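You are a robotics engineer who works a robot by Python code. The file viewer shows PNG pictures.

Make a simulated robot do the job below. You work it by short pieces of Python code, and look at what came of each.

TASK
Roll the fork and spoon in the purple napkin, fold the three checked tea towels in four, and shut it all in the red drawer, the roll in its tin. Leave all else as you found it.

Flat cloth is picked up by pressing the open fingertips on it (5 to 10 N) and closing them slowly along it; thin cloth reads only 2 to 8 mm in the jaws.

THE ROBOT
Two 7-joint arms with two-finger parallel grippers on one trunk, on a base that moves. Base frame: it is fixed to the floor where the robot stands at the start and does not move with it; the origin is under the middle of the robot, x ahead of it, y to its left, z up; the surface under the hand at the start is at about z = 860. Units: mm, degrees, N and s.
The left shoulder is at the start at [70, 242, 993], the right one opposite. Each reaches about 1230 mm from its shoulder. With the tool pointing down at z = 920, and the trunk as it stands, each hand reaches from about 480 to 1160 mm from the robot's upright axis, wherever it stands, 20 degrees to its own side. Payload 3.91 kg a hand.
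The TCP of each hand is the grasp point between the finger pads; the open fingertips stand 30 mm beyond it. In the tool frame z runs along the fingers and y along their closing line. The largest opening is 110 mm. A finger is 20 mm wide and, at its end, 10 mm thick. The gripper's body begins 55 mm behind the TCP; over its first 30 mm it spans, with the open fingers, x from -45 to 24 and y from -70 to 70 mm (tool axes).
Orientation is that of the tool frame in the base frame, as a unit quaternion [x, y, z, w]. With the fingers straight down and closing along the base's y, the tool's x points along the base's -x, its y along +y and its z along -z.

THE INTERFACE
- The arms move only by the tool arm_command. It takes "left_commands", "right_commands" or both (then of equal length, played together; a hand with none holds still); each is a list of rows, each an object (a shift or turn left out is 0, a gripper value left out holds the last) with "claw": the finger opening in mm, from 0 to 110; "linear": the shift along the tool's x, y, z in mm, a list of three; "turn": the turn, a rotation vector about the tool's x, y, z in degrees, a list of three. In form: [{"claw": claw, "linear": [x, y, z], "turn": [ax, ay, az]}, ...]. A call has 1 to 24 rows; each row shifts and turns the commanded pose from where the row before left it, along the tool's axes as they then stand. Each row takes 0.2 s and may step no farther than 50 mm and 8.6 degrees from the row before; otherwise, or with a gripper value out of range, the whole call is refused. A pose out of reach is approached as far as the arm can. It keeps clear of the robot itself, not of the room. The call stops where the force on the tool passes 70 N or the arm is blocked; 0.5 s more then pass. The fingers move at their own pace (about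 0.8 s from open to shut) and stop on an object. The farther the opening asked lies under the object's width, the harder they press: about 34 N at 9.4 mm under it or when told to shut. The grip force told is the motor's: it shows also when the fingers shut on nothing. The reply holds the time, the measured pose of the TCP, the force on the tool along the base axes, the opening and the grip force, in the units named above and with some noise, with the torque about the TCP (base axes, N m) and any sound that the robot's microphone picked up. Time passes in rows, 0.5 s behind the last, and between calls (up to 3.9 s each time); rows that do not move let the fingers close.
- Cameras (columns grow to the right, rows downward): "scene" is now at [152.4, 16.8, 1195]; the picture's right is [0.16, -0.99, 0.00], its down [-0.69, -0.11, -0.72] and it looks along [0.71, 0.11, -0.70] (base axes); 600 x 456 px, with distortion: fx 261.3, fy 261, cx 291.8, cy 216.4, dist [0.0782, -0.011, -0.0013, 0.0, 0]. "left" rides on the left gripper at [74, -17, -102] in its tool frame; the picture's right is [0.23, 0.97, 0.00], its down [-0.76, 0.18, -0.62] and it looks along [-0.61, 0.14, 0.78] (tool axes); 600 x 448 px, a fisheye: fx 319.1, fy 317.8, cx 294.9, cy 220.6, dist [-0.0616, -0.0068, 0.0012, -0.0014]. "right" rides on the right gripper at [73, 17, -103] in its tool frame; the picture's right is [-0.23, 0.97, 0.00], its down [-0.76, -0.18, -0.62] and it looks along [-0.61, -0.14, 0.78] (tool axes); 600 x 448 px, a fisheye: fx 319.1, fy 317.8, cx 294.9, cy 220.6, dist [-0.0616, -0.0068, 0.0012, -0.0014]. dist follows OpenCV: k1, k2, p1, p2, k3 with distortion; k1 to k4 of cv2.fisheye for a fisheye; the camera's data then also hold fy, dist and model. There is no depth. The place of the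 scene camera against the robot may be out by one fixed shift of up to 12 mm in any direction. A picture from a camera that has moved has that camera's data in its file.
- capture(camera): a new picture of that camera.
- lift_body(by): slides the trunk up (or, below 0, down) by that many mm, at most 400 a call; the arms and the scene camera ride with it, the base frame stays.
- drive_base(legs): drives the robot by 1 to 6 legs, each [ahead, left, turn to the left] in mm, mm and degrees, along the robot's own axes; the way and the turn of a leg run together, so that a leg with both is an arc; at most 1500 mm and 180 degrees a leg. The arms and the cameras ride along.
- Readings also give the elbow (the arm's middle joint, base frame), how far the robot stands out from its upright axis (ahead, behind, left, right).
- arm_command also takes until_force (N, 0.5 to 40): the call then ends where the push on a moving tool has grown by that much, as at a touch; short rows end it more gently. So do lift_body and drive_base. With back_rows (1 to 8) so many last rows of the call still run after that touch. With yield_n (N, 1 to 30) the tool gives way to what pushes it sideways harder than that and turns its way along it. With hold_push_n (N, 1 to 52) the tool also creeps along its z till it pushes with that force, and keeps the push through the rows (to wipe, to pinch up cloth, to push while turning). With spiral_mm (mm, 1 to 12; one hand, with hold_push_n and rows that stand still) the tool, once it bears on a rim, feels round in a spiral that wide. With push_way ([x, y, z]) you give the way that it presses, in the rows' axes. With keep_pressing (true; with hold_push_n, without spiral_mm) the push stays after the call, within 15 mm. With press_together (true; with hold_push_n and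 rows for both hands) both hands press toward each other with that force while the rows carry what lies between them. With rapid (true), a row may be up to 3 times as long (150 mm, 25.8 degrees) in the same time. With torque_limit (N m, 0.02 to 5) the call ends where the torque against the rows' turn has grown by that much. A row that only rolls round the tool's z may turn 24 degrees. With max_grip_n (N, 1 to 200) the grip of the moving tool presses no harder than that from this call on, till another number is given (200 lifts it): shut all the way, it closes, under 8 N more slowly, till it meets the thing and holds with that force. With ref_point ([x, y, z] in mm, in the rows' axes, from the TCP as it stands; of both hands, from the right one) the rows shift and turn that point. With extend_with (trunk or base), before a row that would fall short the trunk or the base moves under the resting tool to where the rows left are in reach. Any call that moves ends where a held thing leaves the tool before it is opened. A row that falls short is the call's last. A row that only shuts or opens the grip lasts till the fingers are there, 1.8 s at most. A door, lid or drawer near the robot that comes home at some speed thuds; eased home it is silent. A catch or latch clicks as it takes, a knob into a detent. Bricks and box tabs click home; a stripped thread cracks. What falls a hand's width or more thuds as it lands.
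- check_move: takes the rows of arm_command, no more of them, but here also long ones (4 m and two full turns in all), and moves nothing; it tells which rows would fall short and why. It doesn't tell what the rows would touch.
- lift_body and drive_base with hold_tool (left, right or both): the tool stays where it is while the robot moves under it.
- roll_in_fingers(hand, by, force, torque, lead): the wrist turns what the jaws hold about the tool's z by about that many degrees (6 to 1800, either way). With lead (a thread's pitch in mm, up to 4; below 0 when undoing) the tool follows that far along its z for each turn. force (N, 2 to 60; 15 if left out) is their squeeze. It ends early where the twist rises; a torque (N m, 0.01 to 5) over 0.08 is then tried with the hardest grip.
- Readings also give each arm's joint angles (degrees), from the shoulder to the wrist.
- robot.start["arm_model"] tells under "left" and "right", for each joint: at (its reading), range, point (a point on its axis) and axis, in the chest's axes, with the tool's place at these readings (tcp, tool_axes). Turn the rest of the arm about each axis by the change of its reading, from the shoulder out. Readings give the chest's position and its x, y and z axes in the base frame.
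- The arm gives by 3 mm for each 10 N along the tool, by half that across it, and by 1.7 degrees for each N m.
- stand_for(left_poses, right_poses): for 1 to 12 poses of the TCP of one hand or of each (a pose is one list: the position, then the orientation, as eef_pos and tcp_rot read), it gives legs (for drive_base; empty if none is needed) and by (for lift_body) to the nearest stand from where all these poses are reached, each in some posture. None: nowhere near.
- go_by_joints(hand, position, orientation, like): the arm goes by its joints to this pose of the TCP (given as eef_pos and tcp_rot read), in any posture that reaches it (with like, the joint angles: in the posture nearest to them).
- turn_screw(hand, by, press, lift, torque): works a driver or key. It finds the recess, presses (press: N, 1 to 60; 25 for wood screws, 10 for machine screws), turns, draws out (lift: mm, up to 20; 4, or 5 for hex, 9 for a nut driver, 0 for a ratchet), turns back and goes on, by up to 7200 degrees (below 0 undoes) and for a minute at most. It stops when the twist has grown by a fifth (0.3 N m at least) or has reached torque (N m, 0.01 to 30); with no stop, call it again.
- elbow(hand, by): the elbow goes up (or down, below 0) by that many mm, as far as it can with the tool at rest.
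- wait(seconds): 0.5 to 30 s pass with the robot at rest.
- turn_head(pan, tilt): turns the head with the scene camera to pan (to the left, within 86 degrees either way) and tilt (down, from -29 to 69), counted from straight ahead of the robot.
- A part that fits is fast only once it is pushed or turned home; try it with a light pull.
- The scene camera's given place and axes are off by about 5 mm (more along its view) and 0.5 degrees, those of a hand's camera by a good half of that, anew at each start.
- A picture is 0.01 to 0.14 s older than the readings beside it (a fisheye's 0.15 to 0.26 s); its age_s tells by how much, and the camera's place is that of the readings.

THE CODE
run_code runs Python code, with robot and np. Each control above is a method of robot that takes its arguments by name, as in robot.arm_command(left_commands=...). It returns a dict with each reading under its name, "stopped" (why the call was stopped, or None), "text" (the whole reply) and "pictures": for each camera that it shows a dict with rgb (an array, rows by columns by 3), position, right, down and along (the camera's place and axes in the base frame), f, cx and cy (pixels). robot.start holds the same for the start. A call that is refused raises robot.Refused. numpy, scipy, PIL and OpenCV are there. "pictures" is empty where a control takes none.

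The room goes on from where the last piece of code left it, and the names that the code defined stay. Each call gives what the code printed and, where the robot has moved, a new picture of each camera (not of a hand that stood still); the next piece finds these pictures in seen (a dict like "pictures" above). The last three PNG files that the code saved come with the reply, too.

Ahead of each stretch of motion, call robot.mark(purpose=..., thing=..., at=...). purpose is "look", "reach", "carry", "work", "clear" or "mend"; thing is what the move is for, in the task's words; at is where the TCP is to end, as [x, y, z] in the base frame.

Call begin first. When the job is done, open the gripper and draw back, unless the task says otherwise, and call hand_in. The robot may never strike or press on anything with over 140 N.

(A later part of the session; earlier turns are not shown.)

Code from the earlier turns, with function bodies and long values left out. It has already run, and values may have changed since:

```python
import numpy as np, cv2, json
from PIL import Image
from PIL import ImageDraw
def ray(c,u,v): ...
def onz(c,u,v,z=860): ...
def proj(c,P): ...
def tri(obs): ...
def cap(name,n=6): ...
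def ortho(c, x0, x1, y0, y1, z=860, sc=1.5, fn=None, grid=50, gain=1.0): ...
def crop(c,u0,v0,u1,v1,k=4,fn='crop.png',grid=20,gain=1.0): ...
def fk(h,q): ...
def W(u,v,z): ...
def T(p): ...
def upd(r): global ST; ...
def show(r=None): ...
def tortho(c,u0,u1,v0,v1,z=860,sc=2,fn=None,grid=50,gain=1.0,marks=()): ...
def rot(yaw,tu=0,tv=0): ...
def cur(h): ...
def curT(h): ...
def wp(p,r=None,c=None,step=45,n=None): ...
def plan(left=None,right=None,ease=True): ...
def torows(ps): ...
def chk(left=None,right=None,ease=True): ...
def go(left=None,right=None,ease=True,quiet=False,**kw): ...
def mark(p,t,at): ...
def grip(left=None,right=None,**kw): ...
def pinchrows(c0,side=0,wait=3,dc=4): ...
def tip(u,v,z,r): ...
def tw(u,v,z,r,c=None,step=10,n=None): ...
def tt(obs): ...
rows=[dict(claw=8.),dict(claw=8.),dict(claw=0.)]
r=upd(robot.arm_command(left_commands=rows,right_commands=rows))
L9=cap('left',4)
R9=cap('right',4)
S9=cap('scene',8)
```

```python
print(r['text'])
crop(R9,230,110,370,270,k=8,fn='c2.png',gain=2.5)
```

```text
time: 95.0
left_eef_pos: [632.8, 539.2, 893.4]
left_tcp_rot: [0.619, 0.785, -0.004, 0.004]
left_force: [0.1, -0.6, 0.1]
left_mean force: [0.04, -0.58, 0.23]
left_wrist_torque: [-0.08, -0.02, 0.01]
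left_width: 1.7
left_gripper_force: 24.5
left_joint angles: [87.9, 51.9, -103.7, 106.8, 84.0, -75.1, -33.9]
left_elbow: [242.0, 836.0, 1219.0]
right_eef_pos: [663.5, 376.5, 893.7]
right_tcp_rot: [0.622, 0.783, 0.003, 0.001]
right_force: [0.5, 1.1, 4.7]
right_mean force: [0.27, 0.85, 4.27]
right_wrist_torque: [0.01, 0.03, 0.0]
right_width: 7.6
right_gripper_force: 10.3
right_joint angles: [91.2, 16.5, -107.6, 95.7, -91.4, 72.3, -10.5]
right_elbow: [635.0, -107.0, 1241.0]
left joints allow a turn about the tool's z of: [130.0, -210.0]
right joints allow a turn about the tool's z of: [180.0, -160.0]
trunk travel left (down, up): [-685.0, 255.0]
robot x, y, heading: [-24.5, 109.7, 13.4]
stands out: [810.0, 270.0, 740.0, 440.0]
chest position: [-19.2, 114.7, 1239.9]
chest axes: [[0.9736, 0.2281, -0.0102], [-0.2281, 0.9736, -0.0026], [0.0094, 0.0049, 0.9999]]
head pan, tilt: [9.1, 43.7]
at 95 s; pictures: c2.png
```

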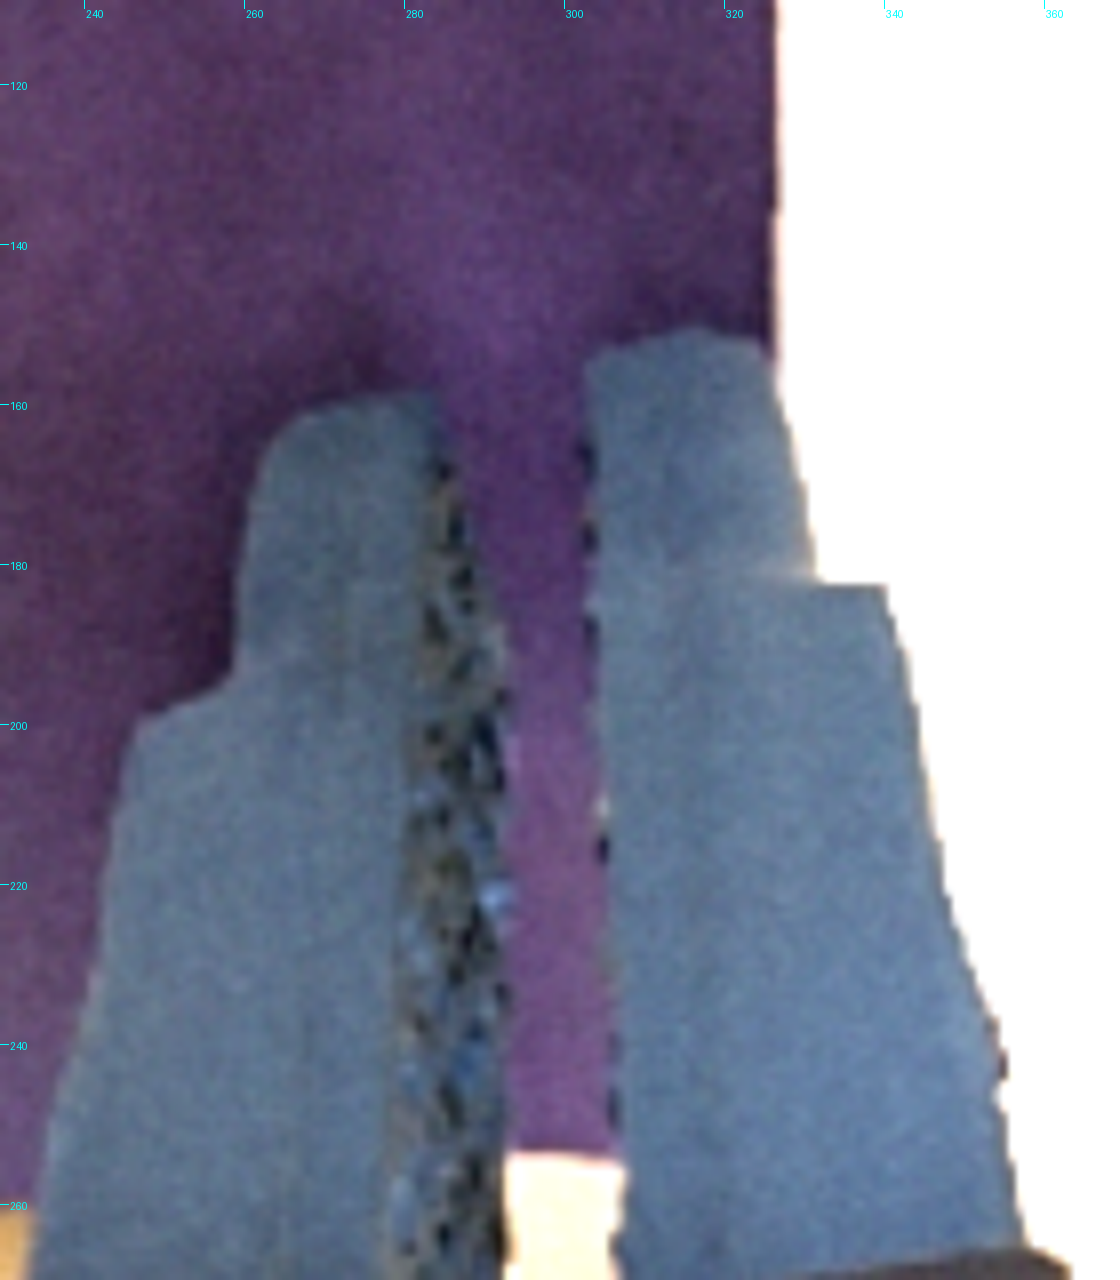

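```python
mark('work','purple napkin',(266,579,908))
r=go([tw(274,744,878,rot(-90,-5),step=4)],[tw(267,579,878,rot(-90,-5),step=4)])
L9=cap('left',4);R9=cap('right',4);S9=cap('scene',8)
crop(L9,80,30,460,300,k=3,fn='c1.png',gain=1.6);crop(R9,80,0,460,300,k=3,fn='c2.png',gain=1.8);crop(S9,200,185,330,285,k=10,fn='c3.png',gain=1.5)
```

```text
left T [269.8 744.7 900.8] w 1.7 g 24.0 F [0.1, -0.1, 0.0] q [88, 54, -104, 111, 78, -74, -30]
right T [262.6 577.7 901.7] w 1.7 g 34.3 F [-0.3, 0.0, 0.5] q [92, 17, -108, 99, -96, 72, -6]
at 97 s; pictures: scene, right, left, c1.png, c2.png, c3.png
```

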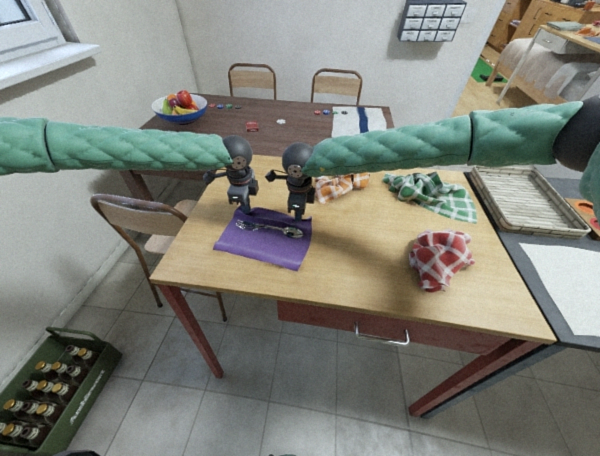

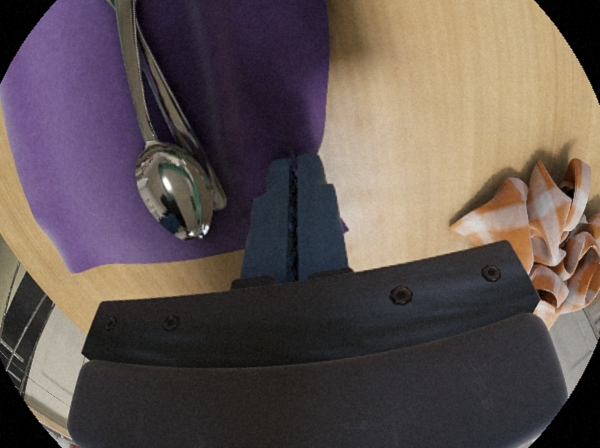

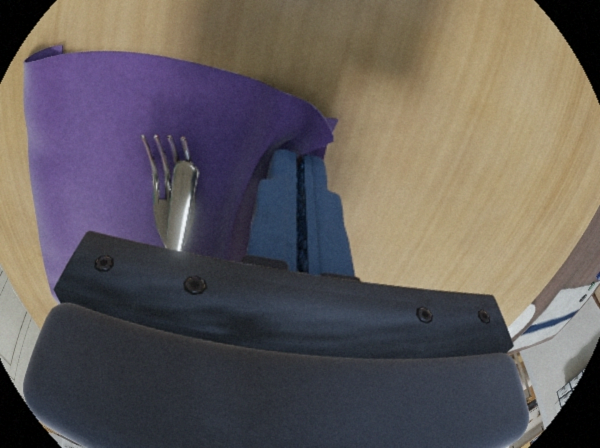

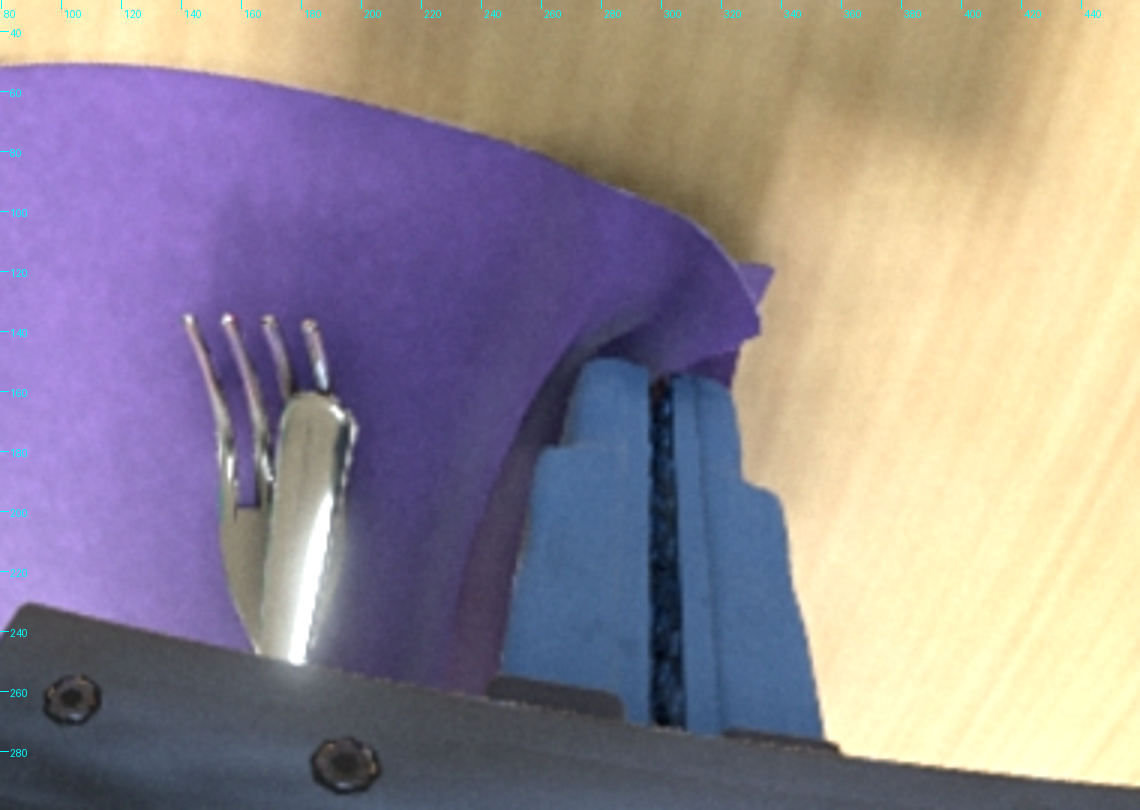

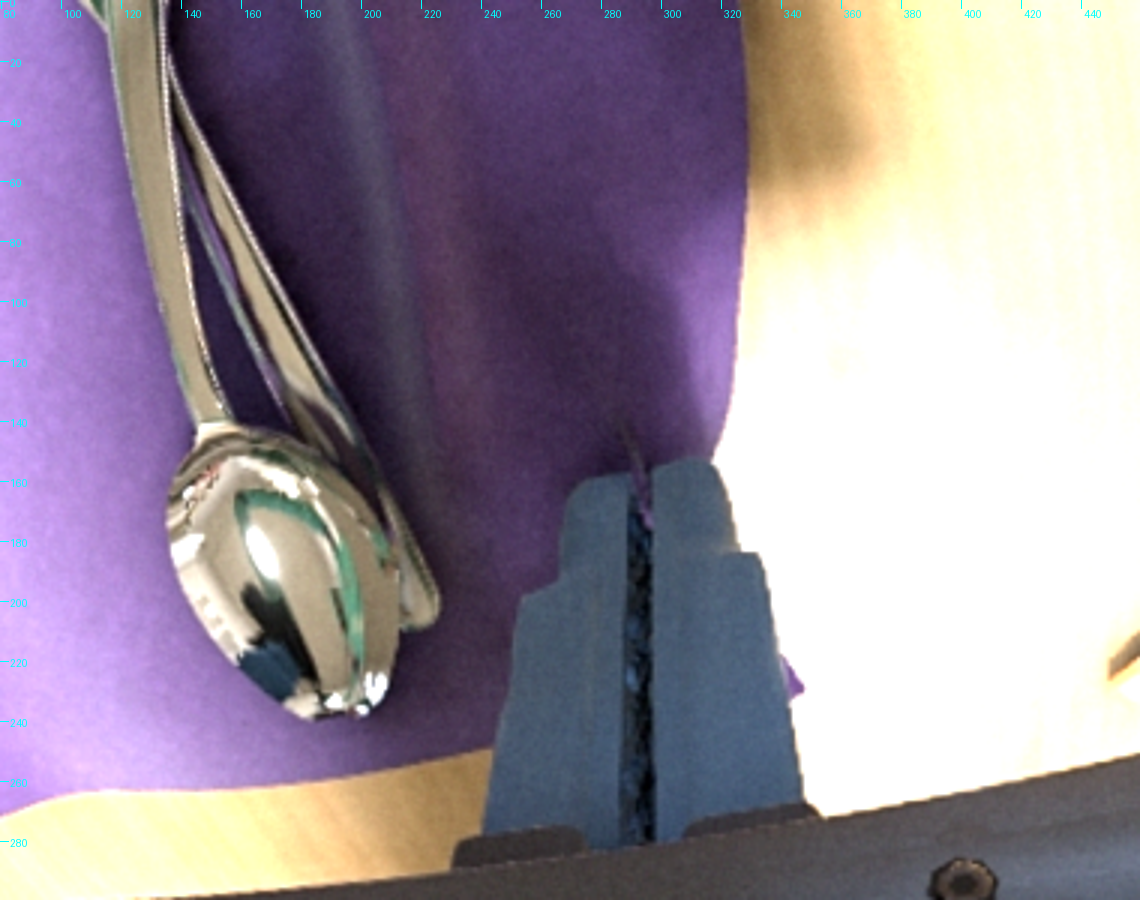

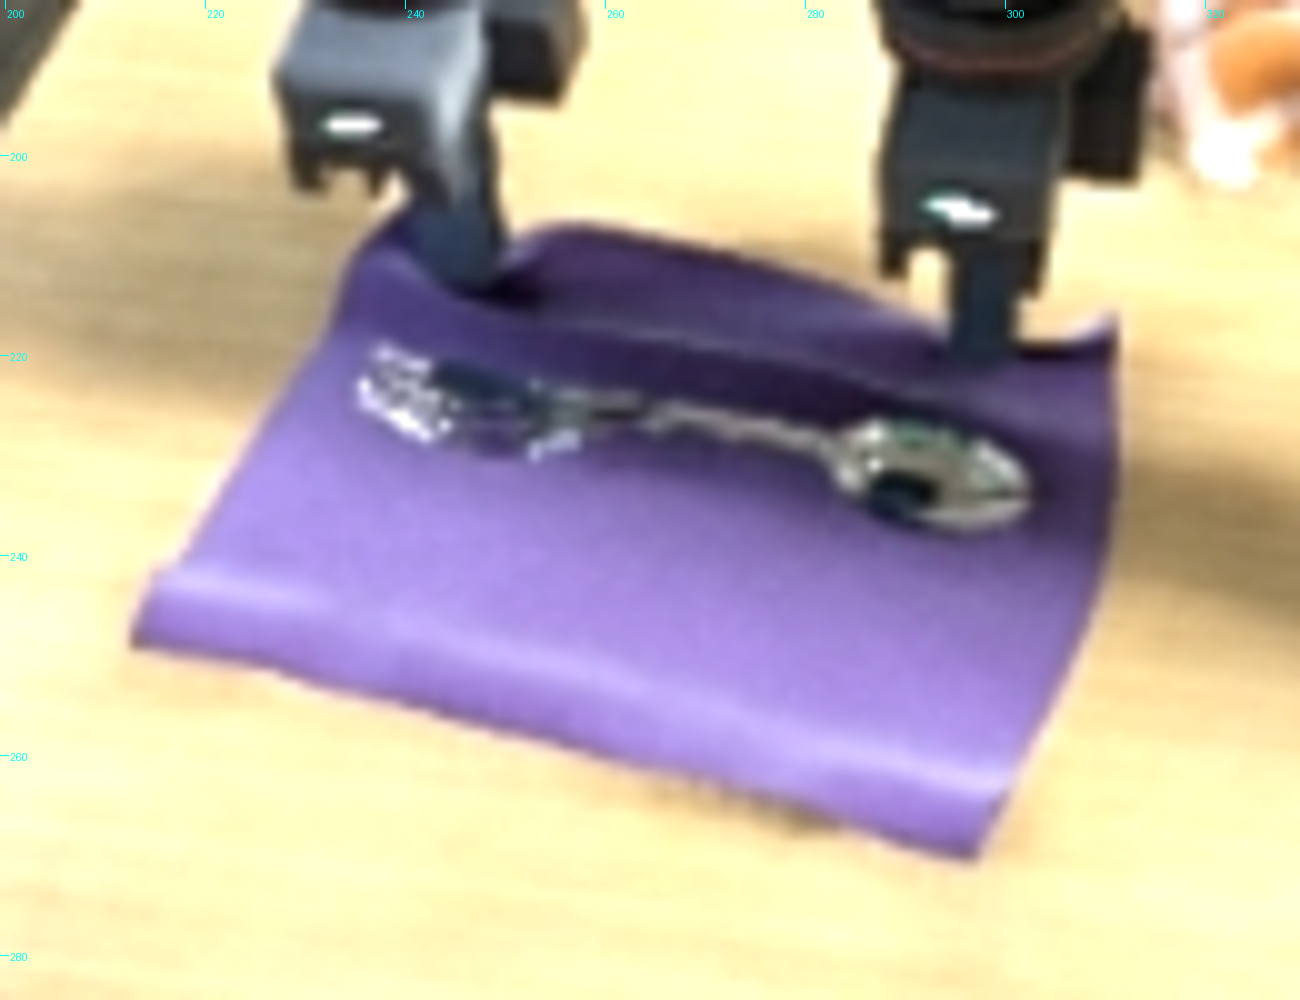

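```python
Lw=[tw(262,745,890,rot(-90,-13)),tw(240,746,903,rot(-90,-23)),tw(215,747,903,rot(-90,-34)),tw(199,747,897,rot(-90,-43)),tw(189,747,884,rot(-90,-50),step=7)]
Rw=[tw(255,578,892,rot(-90,-13)),tw(232,578,905,rot(-90,-23)),tw(207,578,901,rot(-90,-34)),tw(190,578,893,rot(-90,-43)),tw(177,578,881,rot(-90,-50),step=7)]
chk(Lw,Rw)
mark('work','purple napkin',tip(177,578,881,rot(-90,-50)))
r=go(Lw,Rw)
L9=cap('left',4);R9=cap('right',4);S9=cap('scene',8)
crop(L9,130,0,510,300,k=3,fn='c1.png',gain=1.6);crop(R9,130,0,510,300,k=3,fn='c2.png',gain=1.8);crop(S9,190,195,330,295,k=10,fn='c3.png',gain=1.5)
```

```text
20 rows; every row is in reach
left T [166.5 747.5 904. ] w 1.9 g 24.0 F [0.5, 0.2, 1.2] q [78, 65, -107, 136, 12, -69, 2]
right T [153.8 577.8 900.6] w 1.5 g 33.8 F [-0.1, 0.1, 0.2] q [95, 11, -121, 123, -149, 88, 36]
at 101 s; pictures: scene, right, left, c1.png, c2.png, c3.png
```

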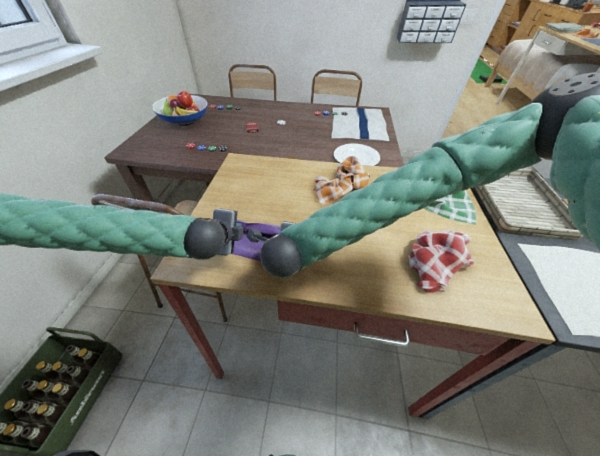

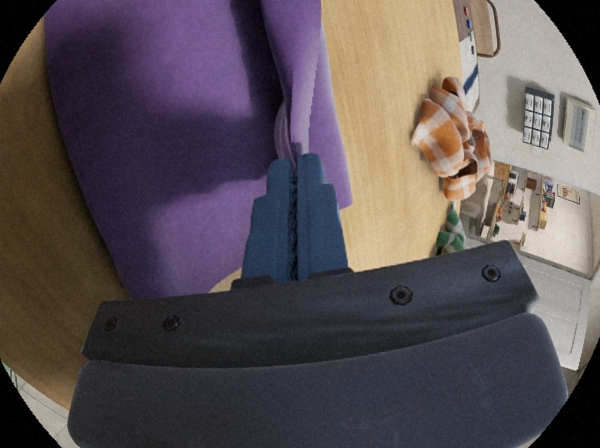

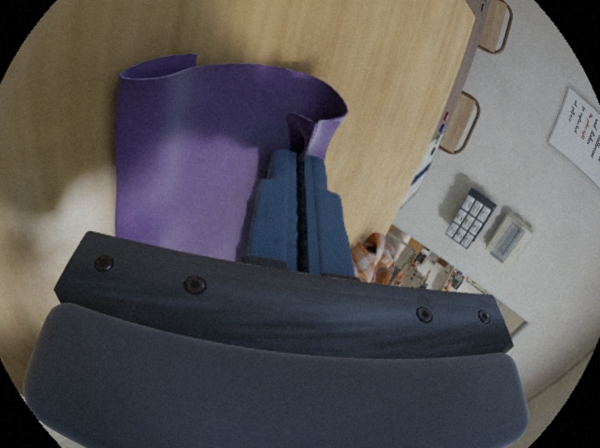

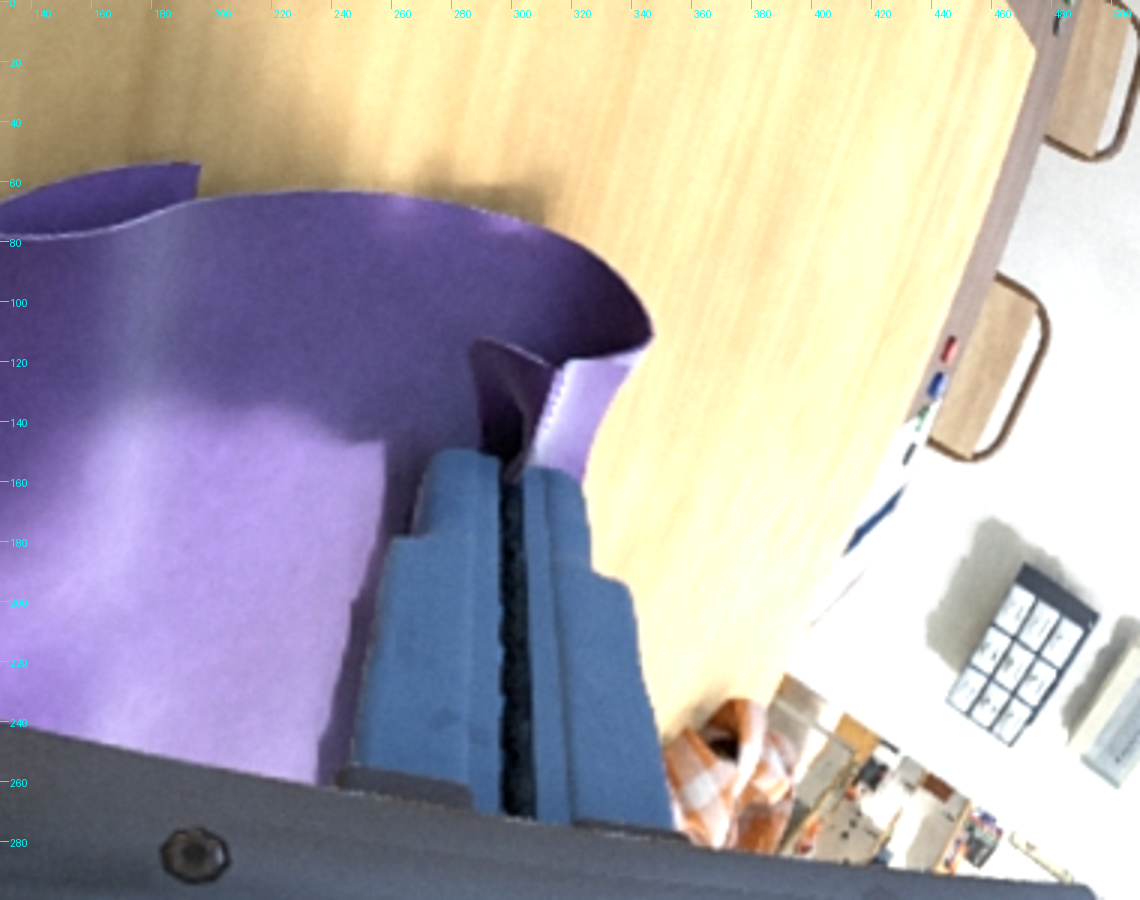

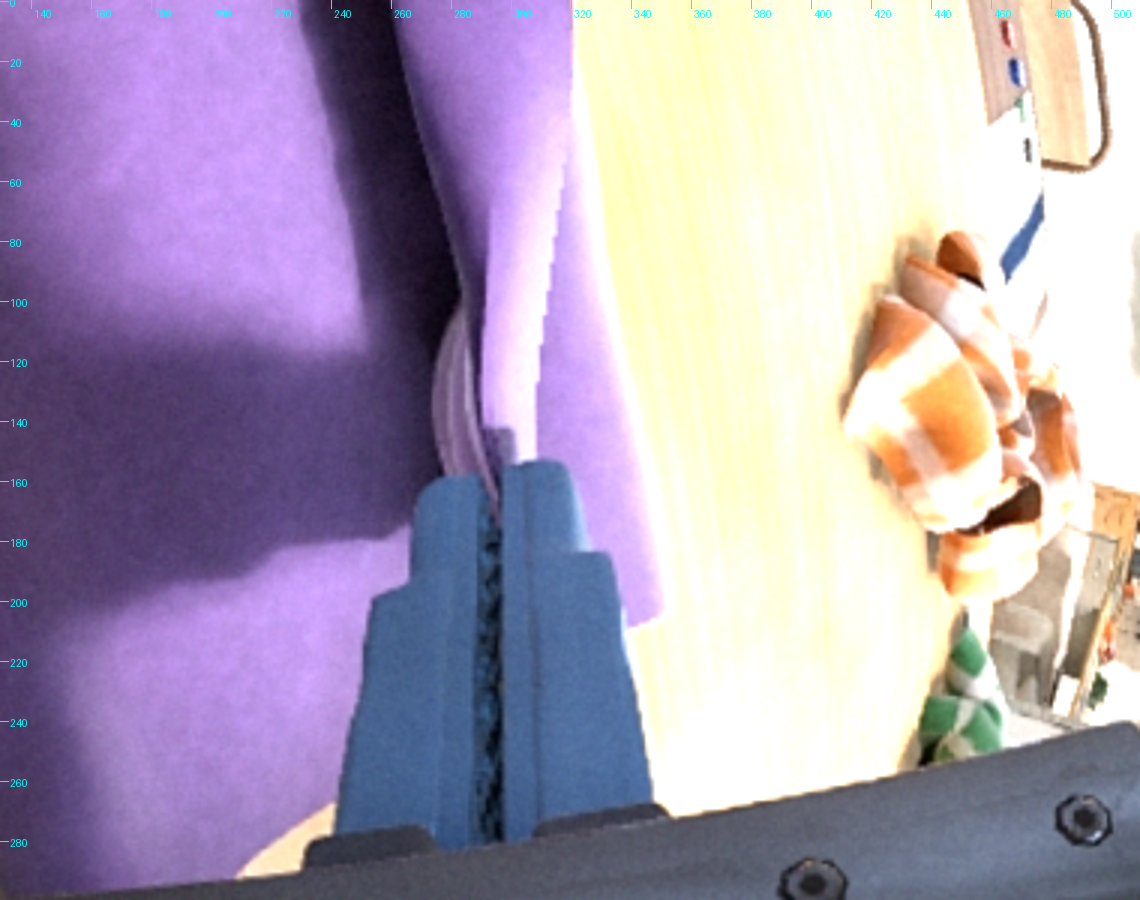

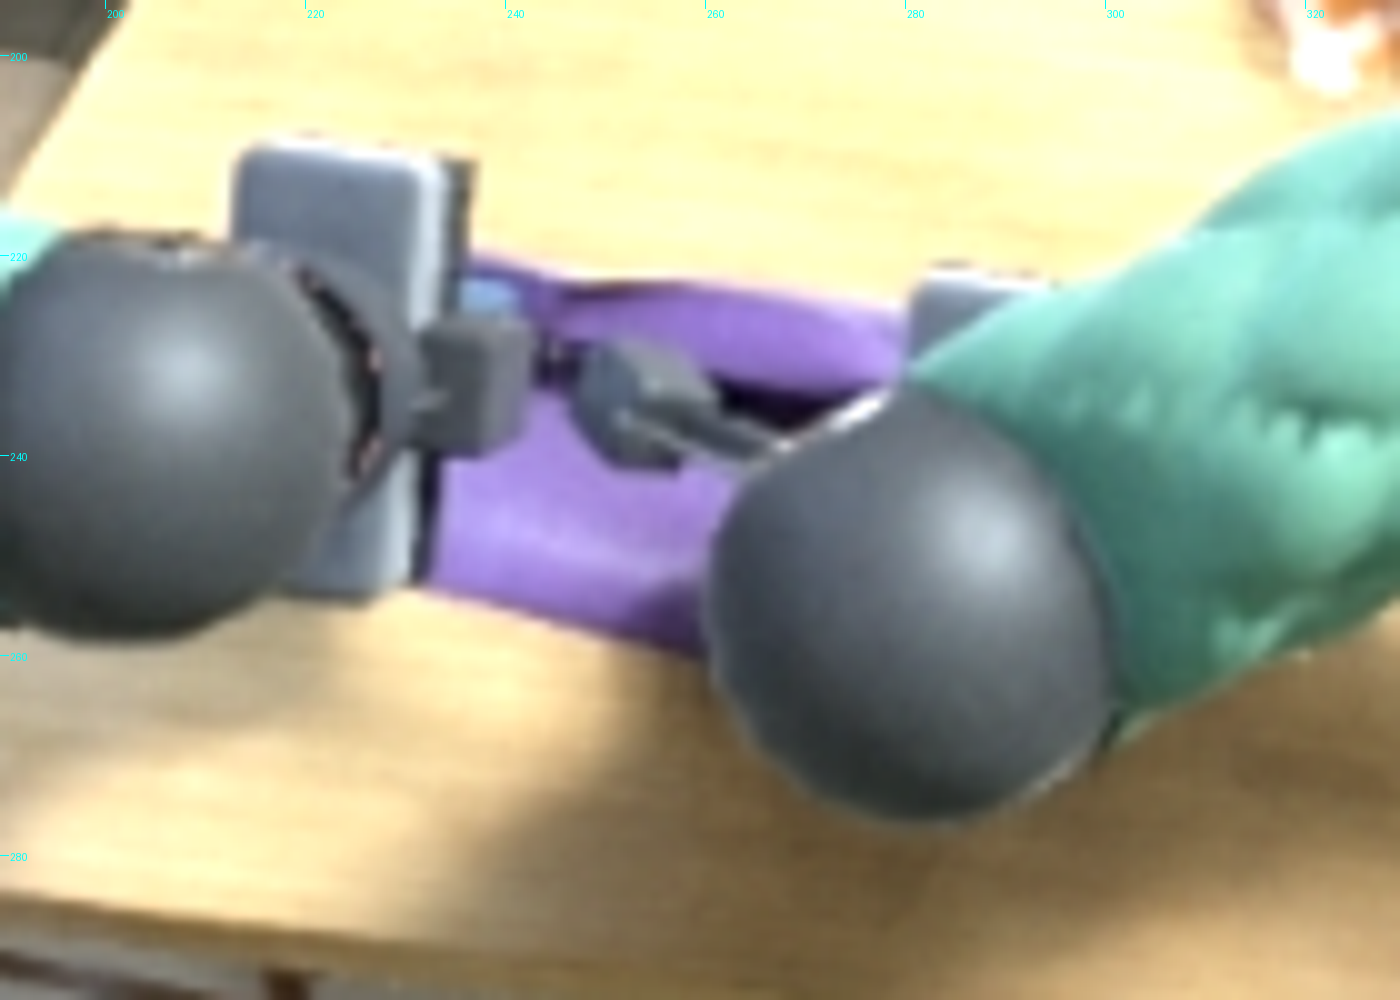

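```python
r50=rot(-90,-50)
mark('clear','purple napkin',(135,750,945))
r=go(left=[tw(186,747,885,r50,12,n=2),tw(168,747,897,r50,16,step=8),wp((130,750,945),rot(-90,-30),30,step=18)],ease=False)
L9=cap('left',4);R9=cap('right',4);S9=cap('scene',8)
crop(L9,130,0,510,300,k=3,fn='c1.png',gain=1.6);crop(R9,130,0,510,300,k=3,fn='c2.png',gain=1.8);crop(S9,190,195,330,295,k=10,fn='c3.png',gain=1.5)
```

```text
left T [130.2 750.1 944.9] w 29.8 g 0.1 F [-0.1, 0.4, -0.2] q [88, 67, -106, 138, 46, -72, -9]
right T [154.  578.  900.3] w 1.5 g 33.7 F [-0.3, -0.3, 0.3] q [95, 11, -121, 123, -148, 88, 36]
at 104 s; pictures: scene, left, c1.png, c2.png, c3.png
```

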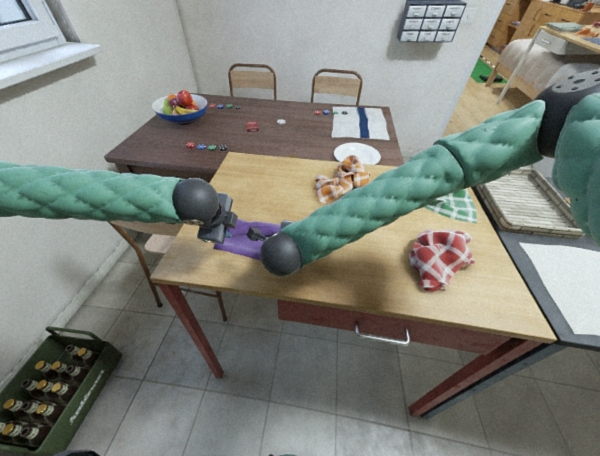

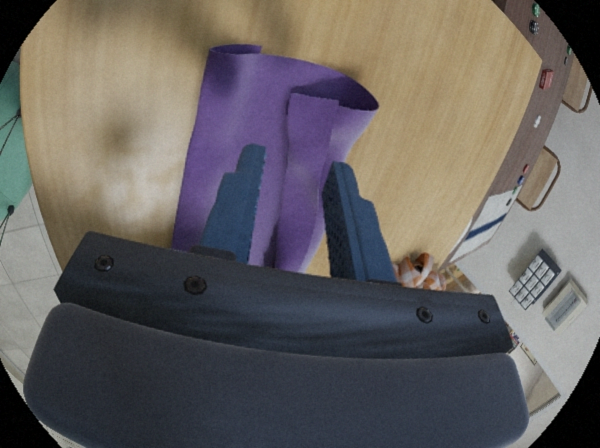

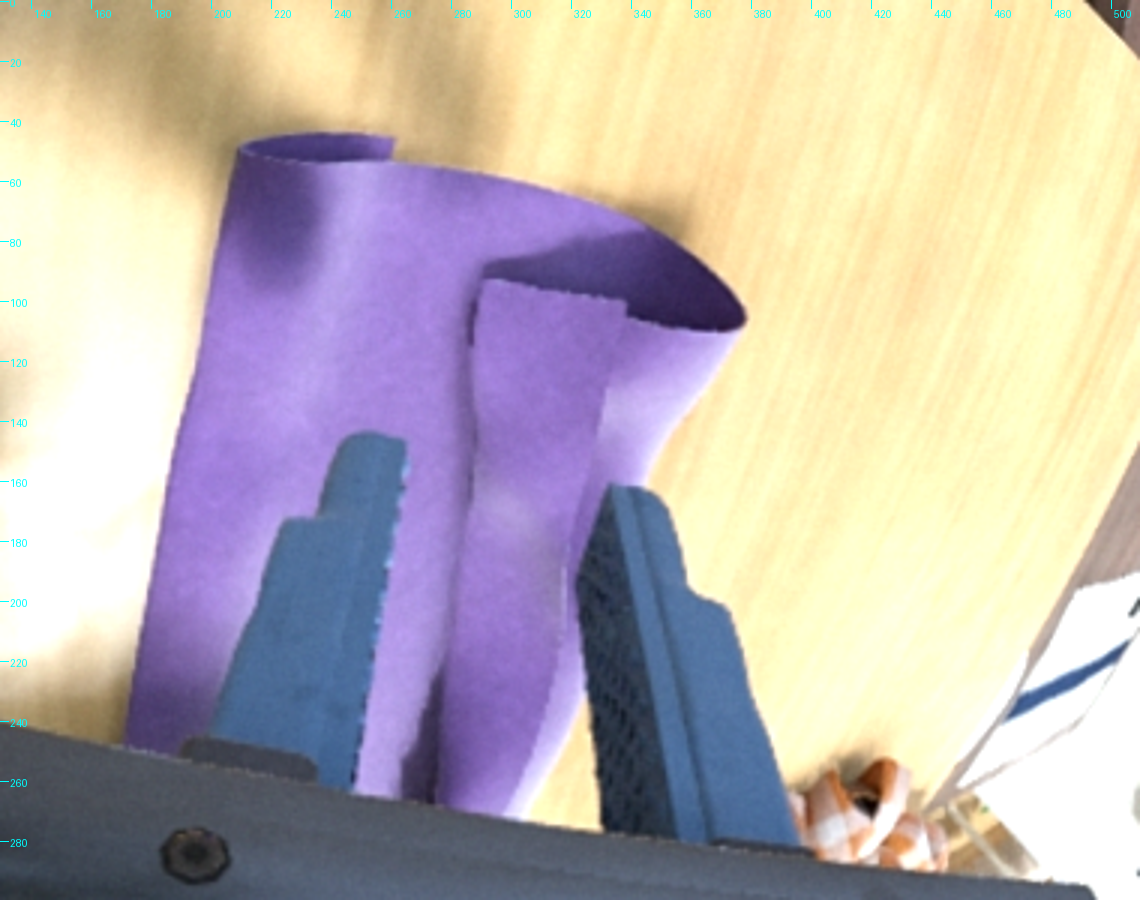

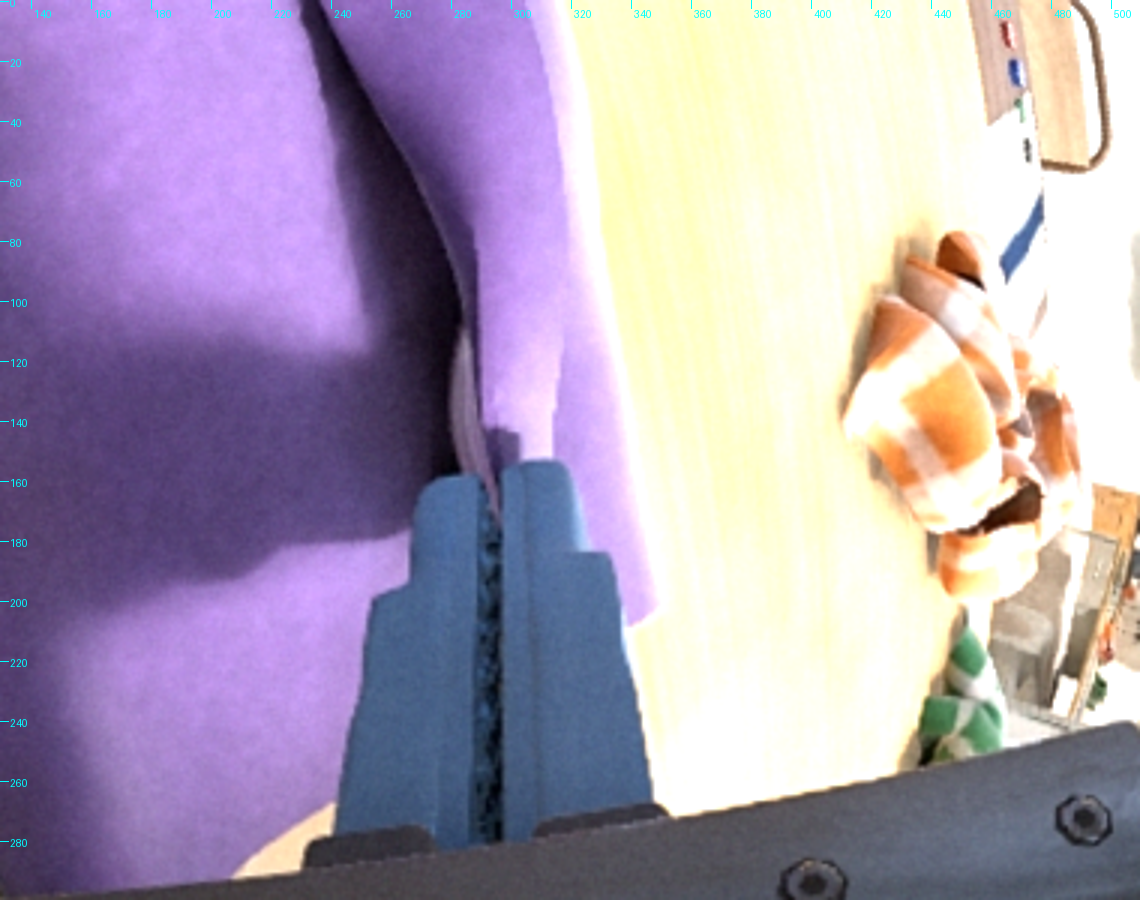

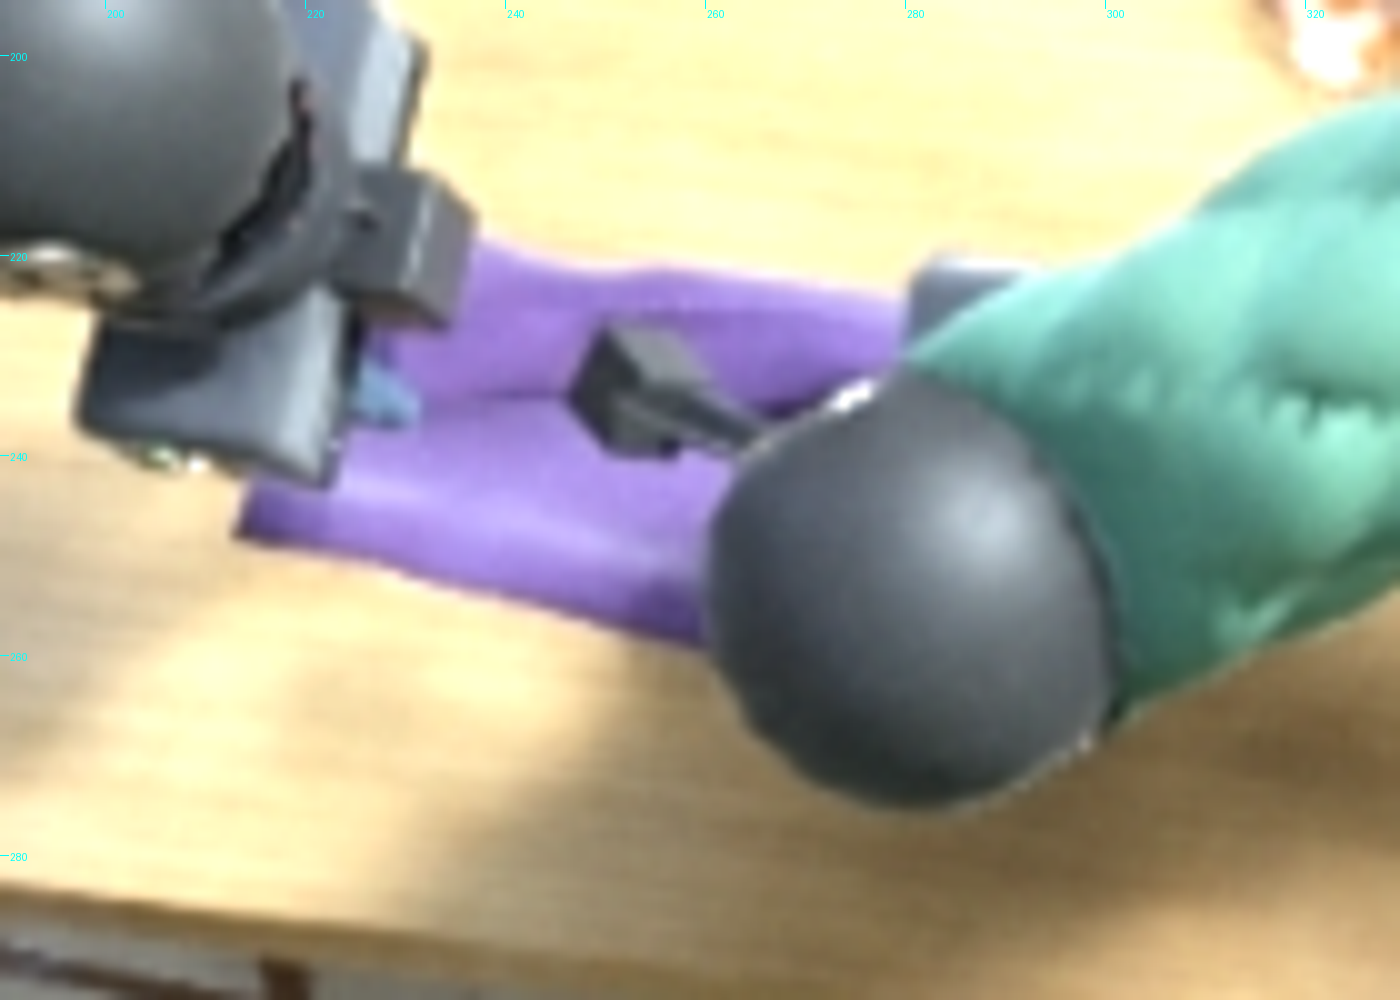

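```python
def epi(c1,u,v,c2,zs=range(860,905,5)):
    return [(z,proj(c2,onz(c1,u,v,z))[0].round(1).tolist(),T(onz(c1,u,v,z)).round(0)[:2].tolist()) for z in zs]
def mcrop(c,u0,v0,u1,v1,k,fn,curves,gain=1.6):
    crop(c,u0,v0,u1,v1,k=k,fn=fn,gain=gain);im=Image.open(fn);d=ImageDraw.Draw(im)
    for col,P in curves:
        q=proj(c,np.array(P));q=[((a-u0+.5)*k,(b-v0+.5)*k) for a,b in q]
        for a,b in q: d.ellipse([a-2,b-2,a+2,b+2],fill=col)
    im.save(fn)
cols=['red','lime','yellow','cyan','white']
for z in (870,880,890):
    print(z,'L edge',[T(onz(L9,*p,z=z)).round(0)[:2].tolist() for p in [(338,100),(330,135),(319,190),(313,230),(298,271)]])
    print(z,'L crease',[T(onz(L9,*p,z=z)).round(0)[:2].tolist() for p in [(290,93),(288,135),(284,190),(277,230),(276,267)]])
    print(z,'R edge',[T(onz(R9,*p,z=z)).round(0)[:2].tolist() for p in [(308,0),(316,50),(318,100),(314,150)]])
    print(z,'R crease',[T(onz(R9,*p,z=z)).round(0)[:2].tolist() for p in [(235,0),(263,50),(284,100),(290,150)]])
    print(z,'S edge',[T(onz(S9,*p,z=z)).round(0)[:2].tolist() for p in [(256,225.5),(265,226),(275,227.5)]])
print('cams',T(L9['position']).round(),T(R9['position']).round())
crop(L9,250,70,400,280,k=7,fn='c1.png',gain=1.6)
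```

```text
870 L edge [[201.0, 772.0], [203.0, 745.0], [210.0, 697.0], [218.0, 654.0], [218.0, 600.0]]
870 L crease [[163.0, 774.0], [169.0, 745.0], [177.0, 701.0], [180.0, 662.0], [190.0, 615.0]]
870 R edge [[231.0, 659.0], [226.0, 628.0], [218.0, 600.0], [205.0, 574.0]]
870 R crease [[181.0, 666.0], [188.0, 638.0], [193.0, 609.0], [188.0, 583.0]]
870 S edge [[213.0, 688.0], [215.0, 661.0], [214.0, 630.0]]
880 L edge [[192.0, 775.0], [194.0, 750.0], [200.0, 705.0], [208.0, 665.0], [208.0, 614.0]]
880 L crease [[157.0, 777.0], [163.0, 750.0], [170.0, 709.0], [173.0, 673.0], [182.0, 628.0]]
880 R edge [[217.0, 658.0], [214.0, 630.0], [206.0, 604.0], [195.0, 581.0]]
880 R crease [[172.0, 665.0], [179.0, 639.0], [183.0, 613.0], [178.0, 589.0]]
880 S edge [[204.0, 685.0], [206.0, 658.0], [205.0, 627.0]]
890 L edge [[183.0, 779.0], [185.0, 755.0], [191.0, 713.0], [198.0, 675.0], [198.0, 628.0]]
890 L crease [[151.0, 780.0], [156.0, 755.0], [163.0, 717.0], [165.0, 683.0], [174.0, 642.0]]
890 R edge [[204.0, 657.0], [201.0, 632.0], [194.0, 609.0], [184.0, 588.0]]
890 R crease [[164.0, 663.0], [170.0, 640.0], [173.0, 617.0], [169.0, 596.0]]
890 S edge [[195.0, 681.0], [197.0, 655.0], [196.0, 625.0]]
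cams [  64.  823. 1026.] [ 86. 652. 980.]
at 104 s; pictures: c1.png
```

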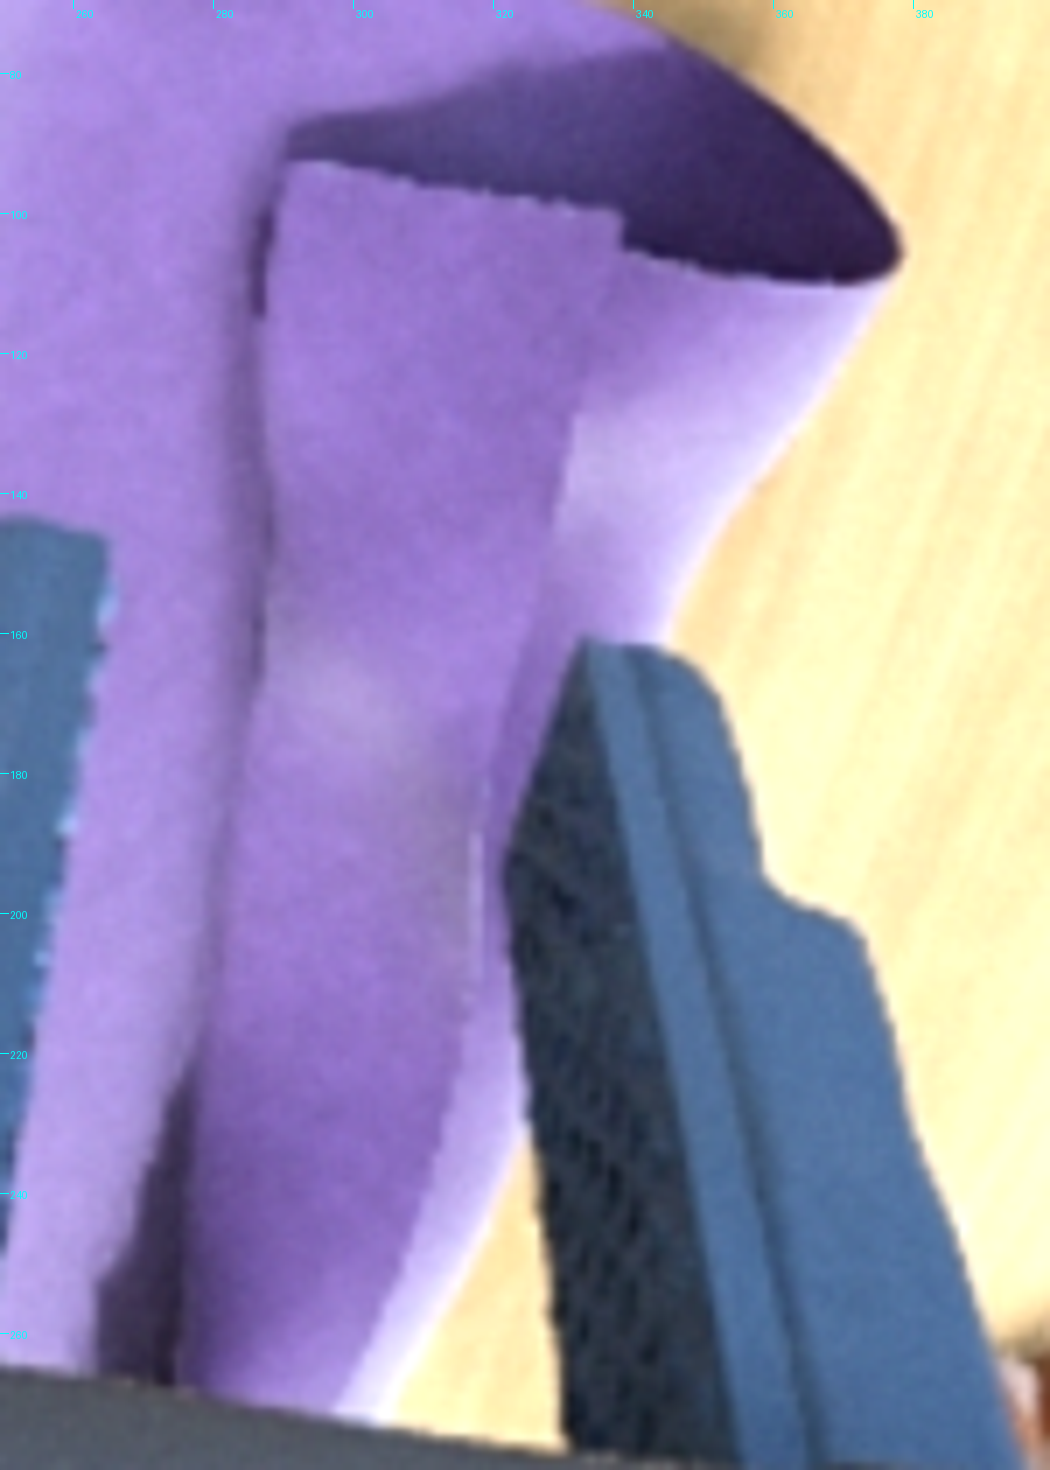

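```python
mark('reach','purple napkin',(205,583,945))
Rw=[tw(174,578,882,r50,12,n=2),tw(158,578,894,r50,16,step=8),wp((150,580,945),rot(-90,-25),40,step=20),wp((207,583,948),rot(-90,8),64,step=25)]
Lw=[None,None,wp((150,747,950),rot(-90,-18),45),wp((210,741,950),rot(-90,8),64)]
r=go(Lw,Rw,ease=False)
L9=cap('left',4);R9=cap('right',4);S9=cap('scene',8)
tortho(R9,60,280,490,700,z=868,fn='o1.png',sc=4,grid=20,gain=1.5)
tortho(L9,60,280,600,820,z=868,fn='o2.png',sc=4,grid=20,gain=1.5);crop(S9,190,195,330,295,k=10,fn='c3.png',gain=1.5)
```

```text
left T [211.  740.8 949.6] w 63.8 g 0.0 F [-0.1, 0.0, -0.3] q [92, 55, -103, 114, 93, -83, -32]
right T [207.8 583.  946.8] w 64.0 g 0.1 F [-0.1, 0.0, 0.6] q [93, 18, -104, 102, -82, 78, -8]
at 107 s; pictures: scene, right, left, o1.png, o2.png, c3.png
```

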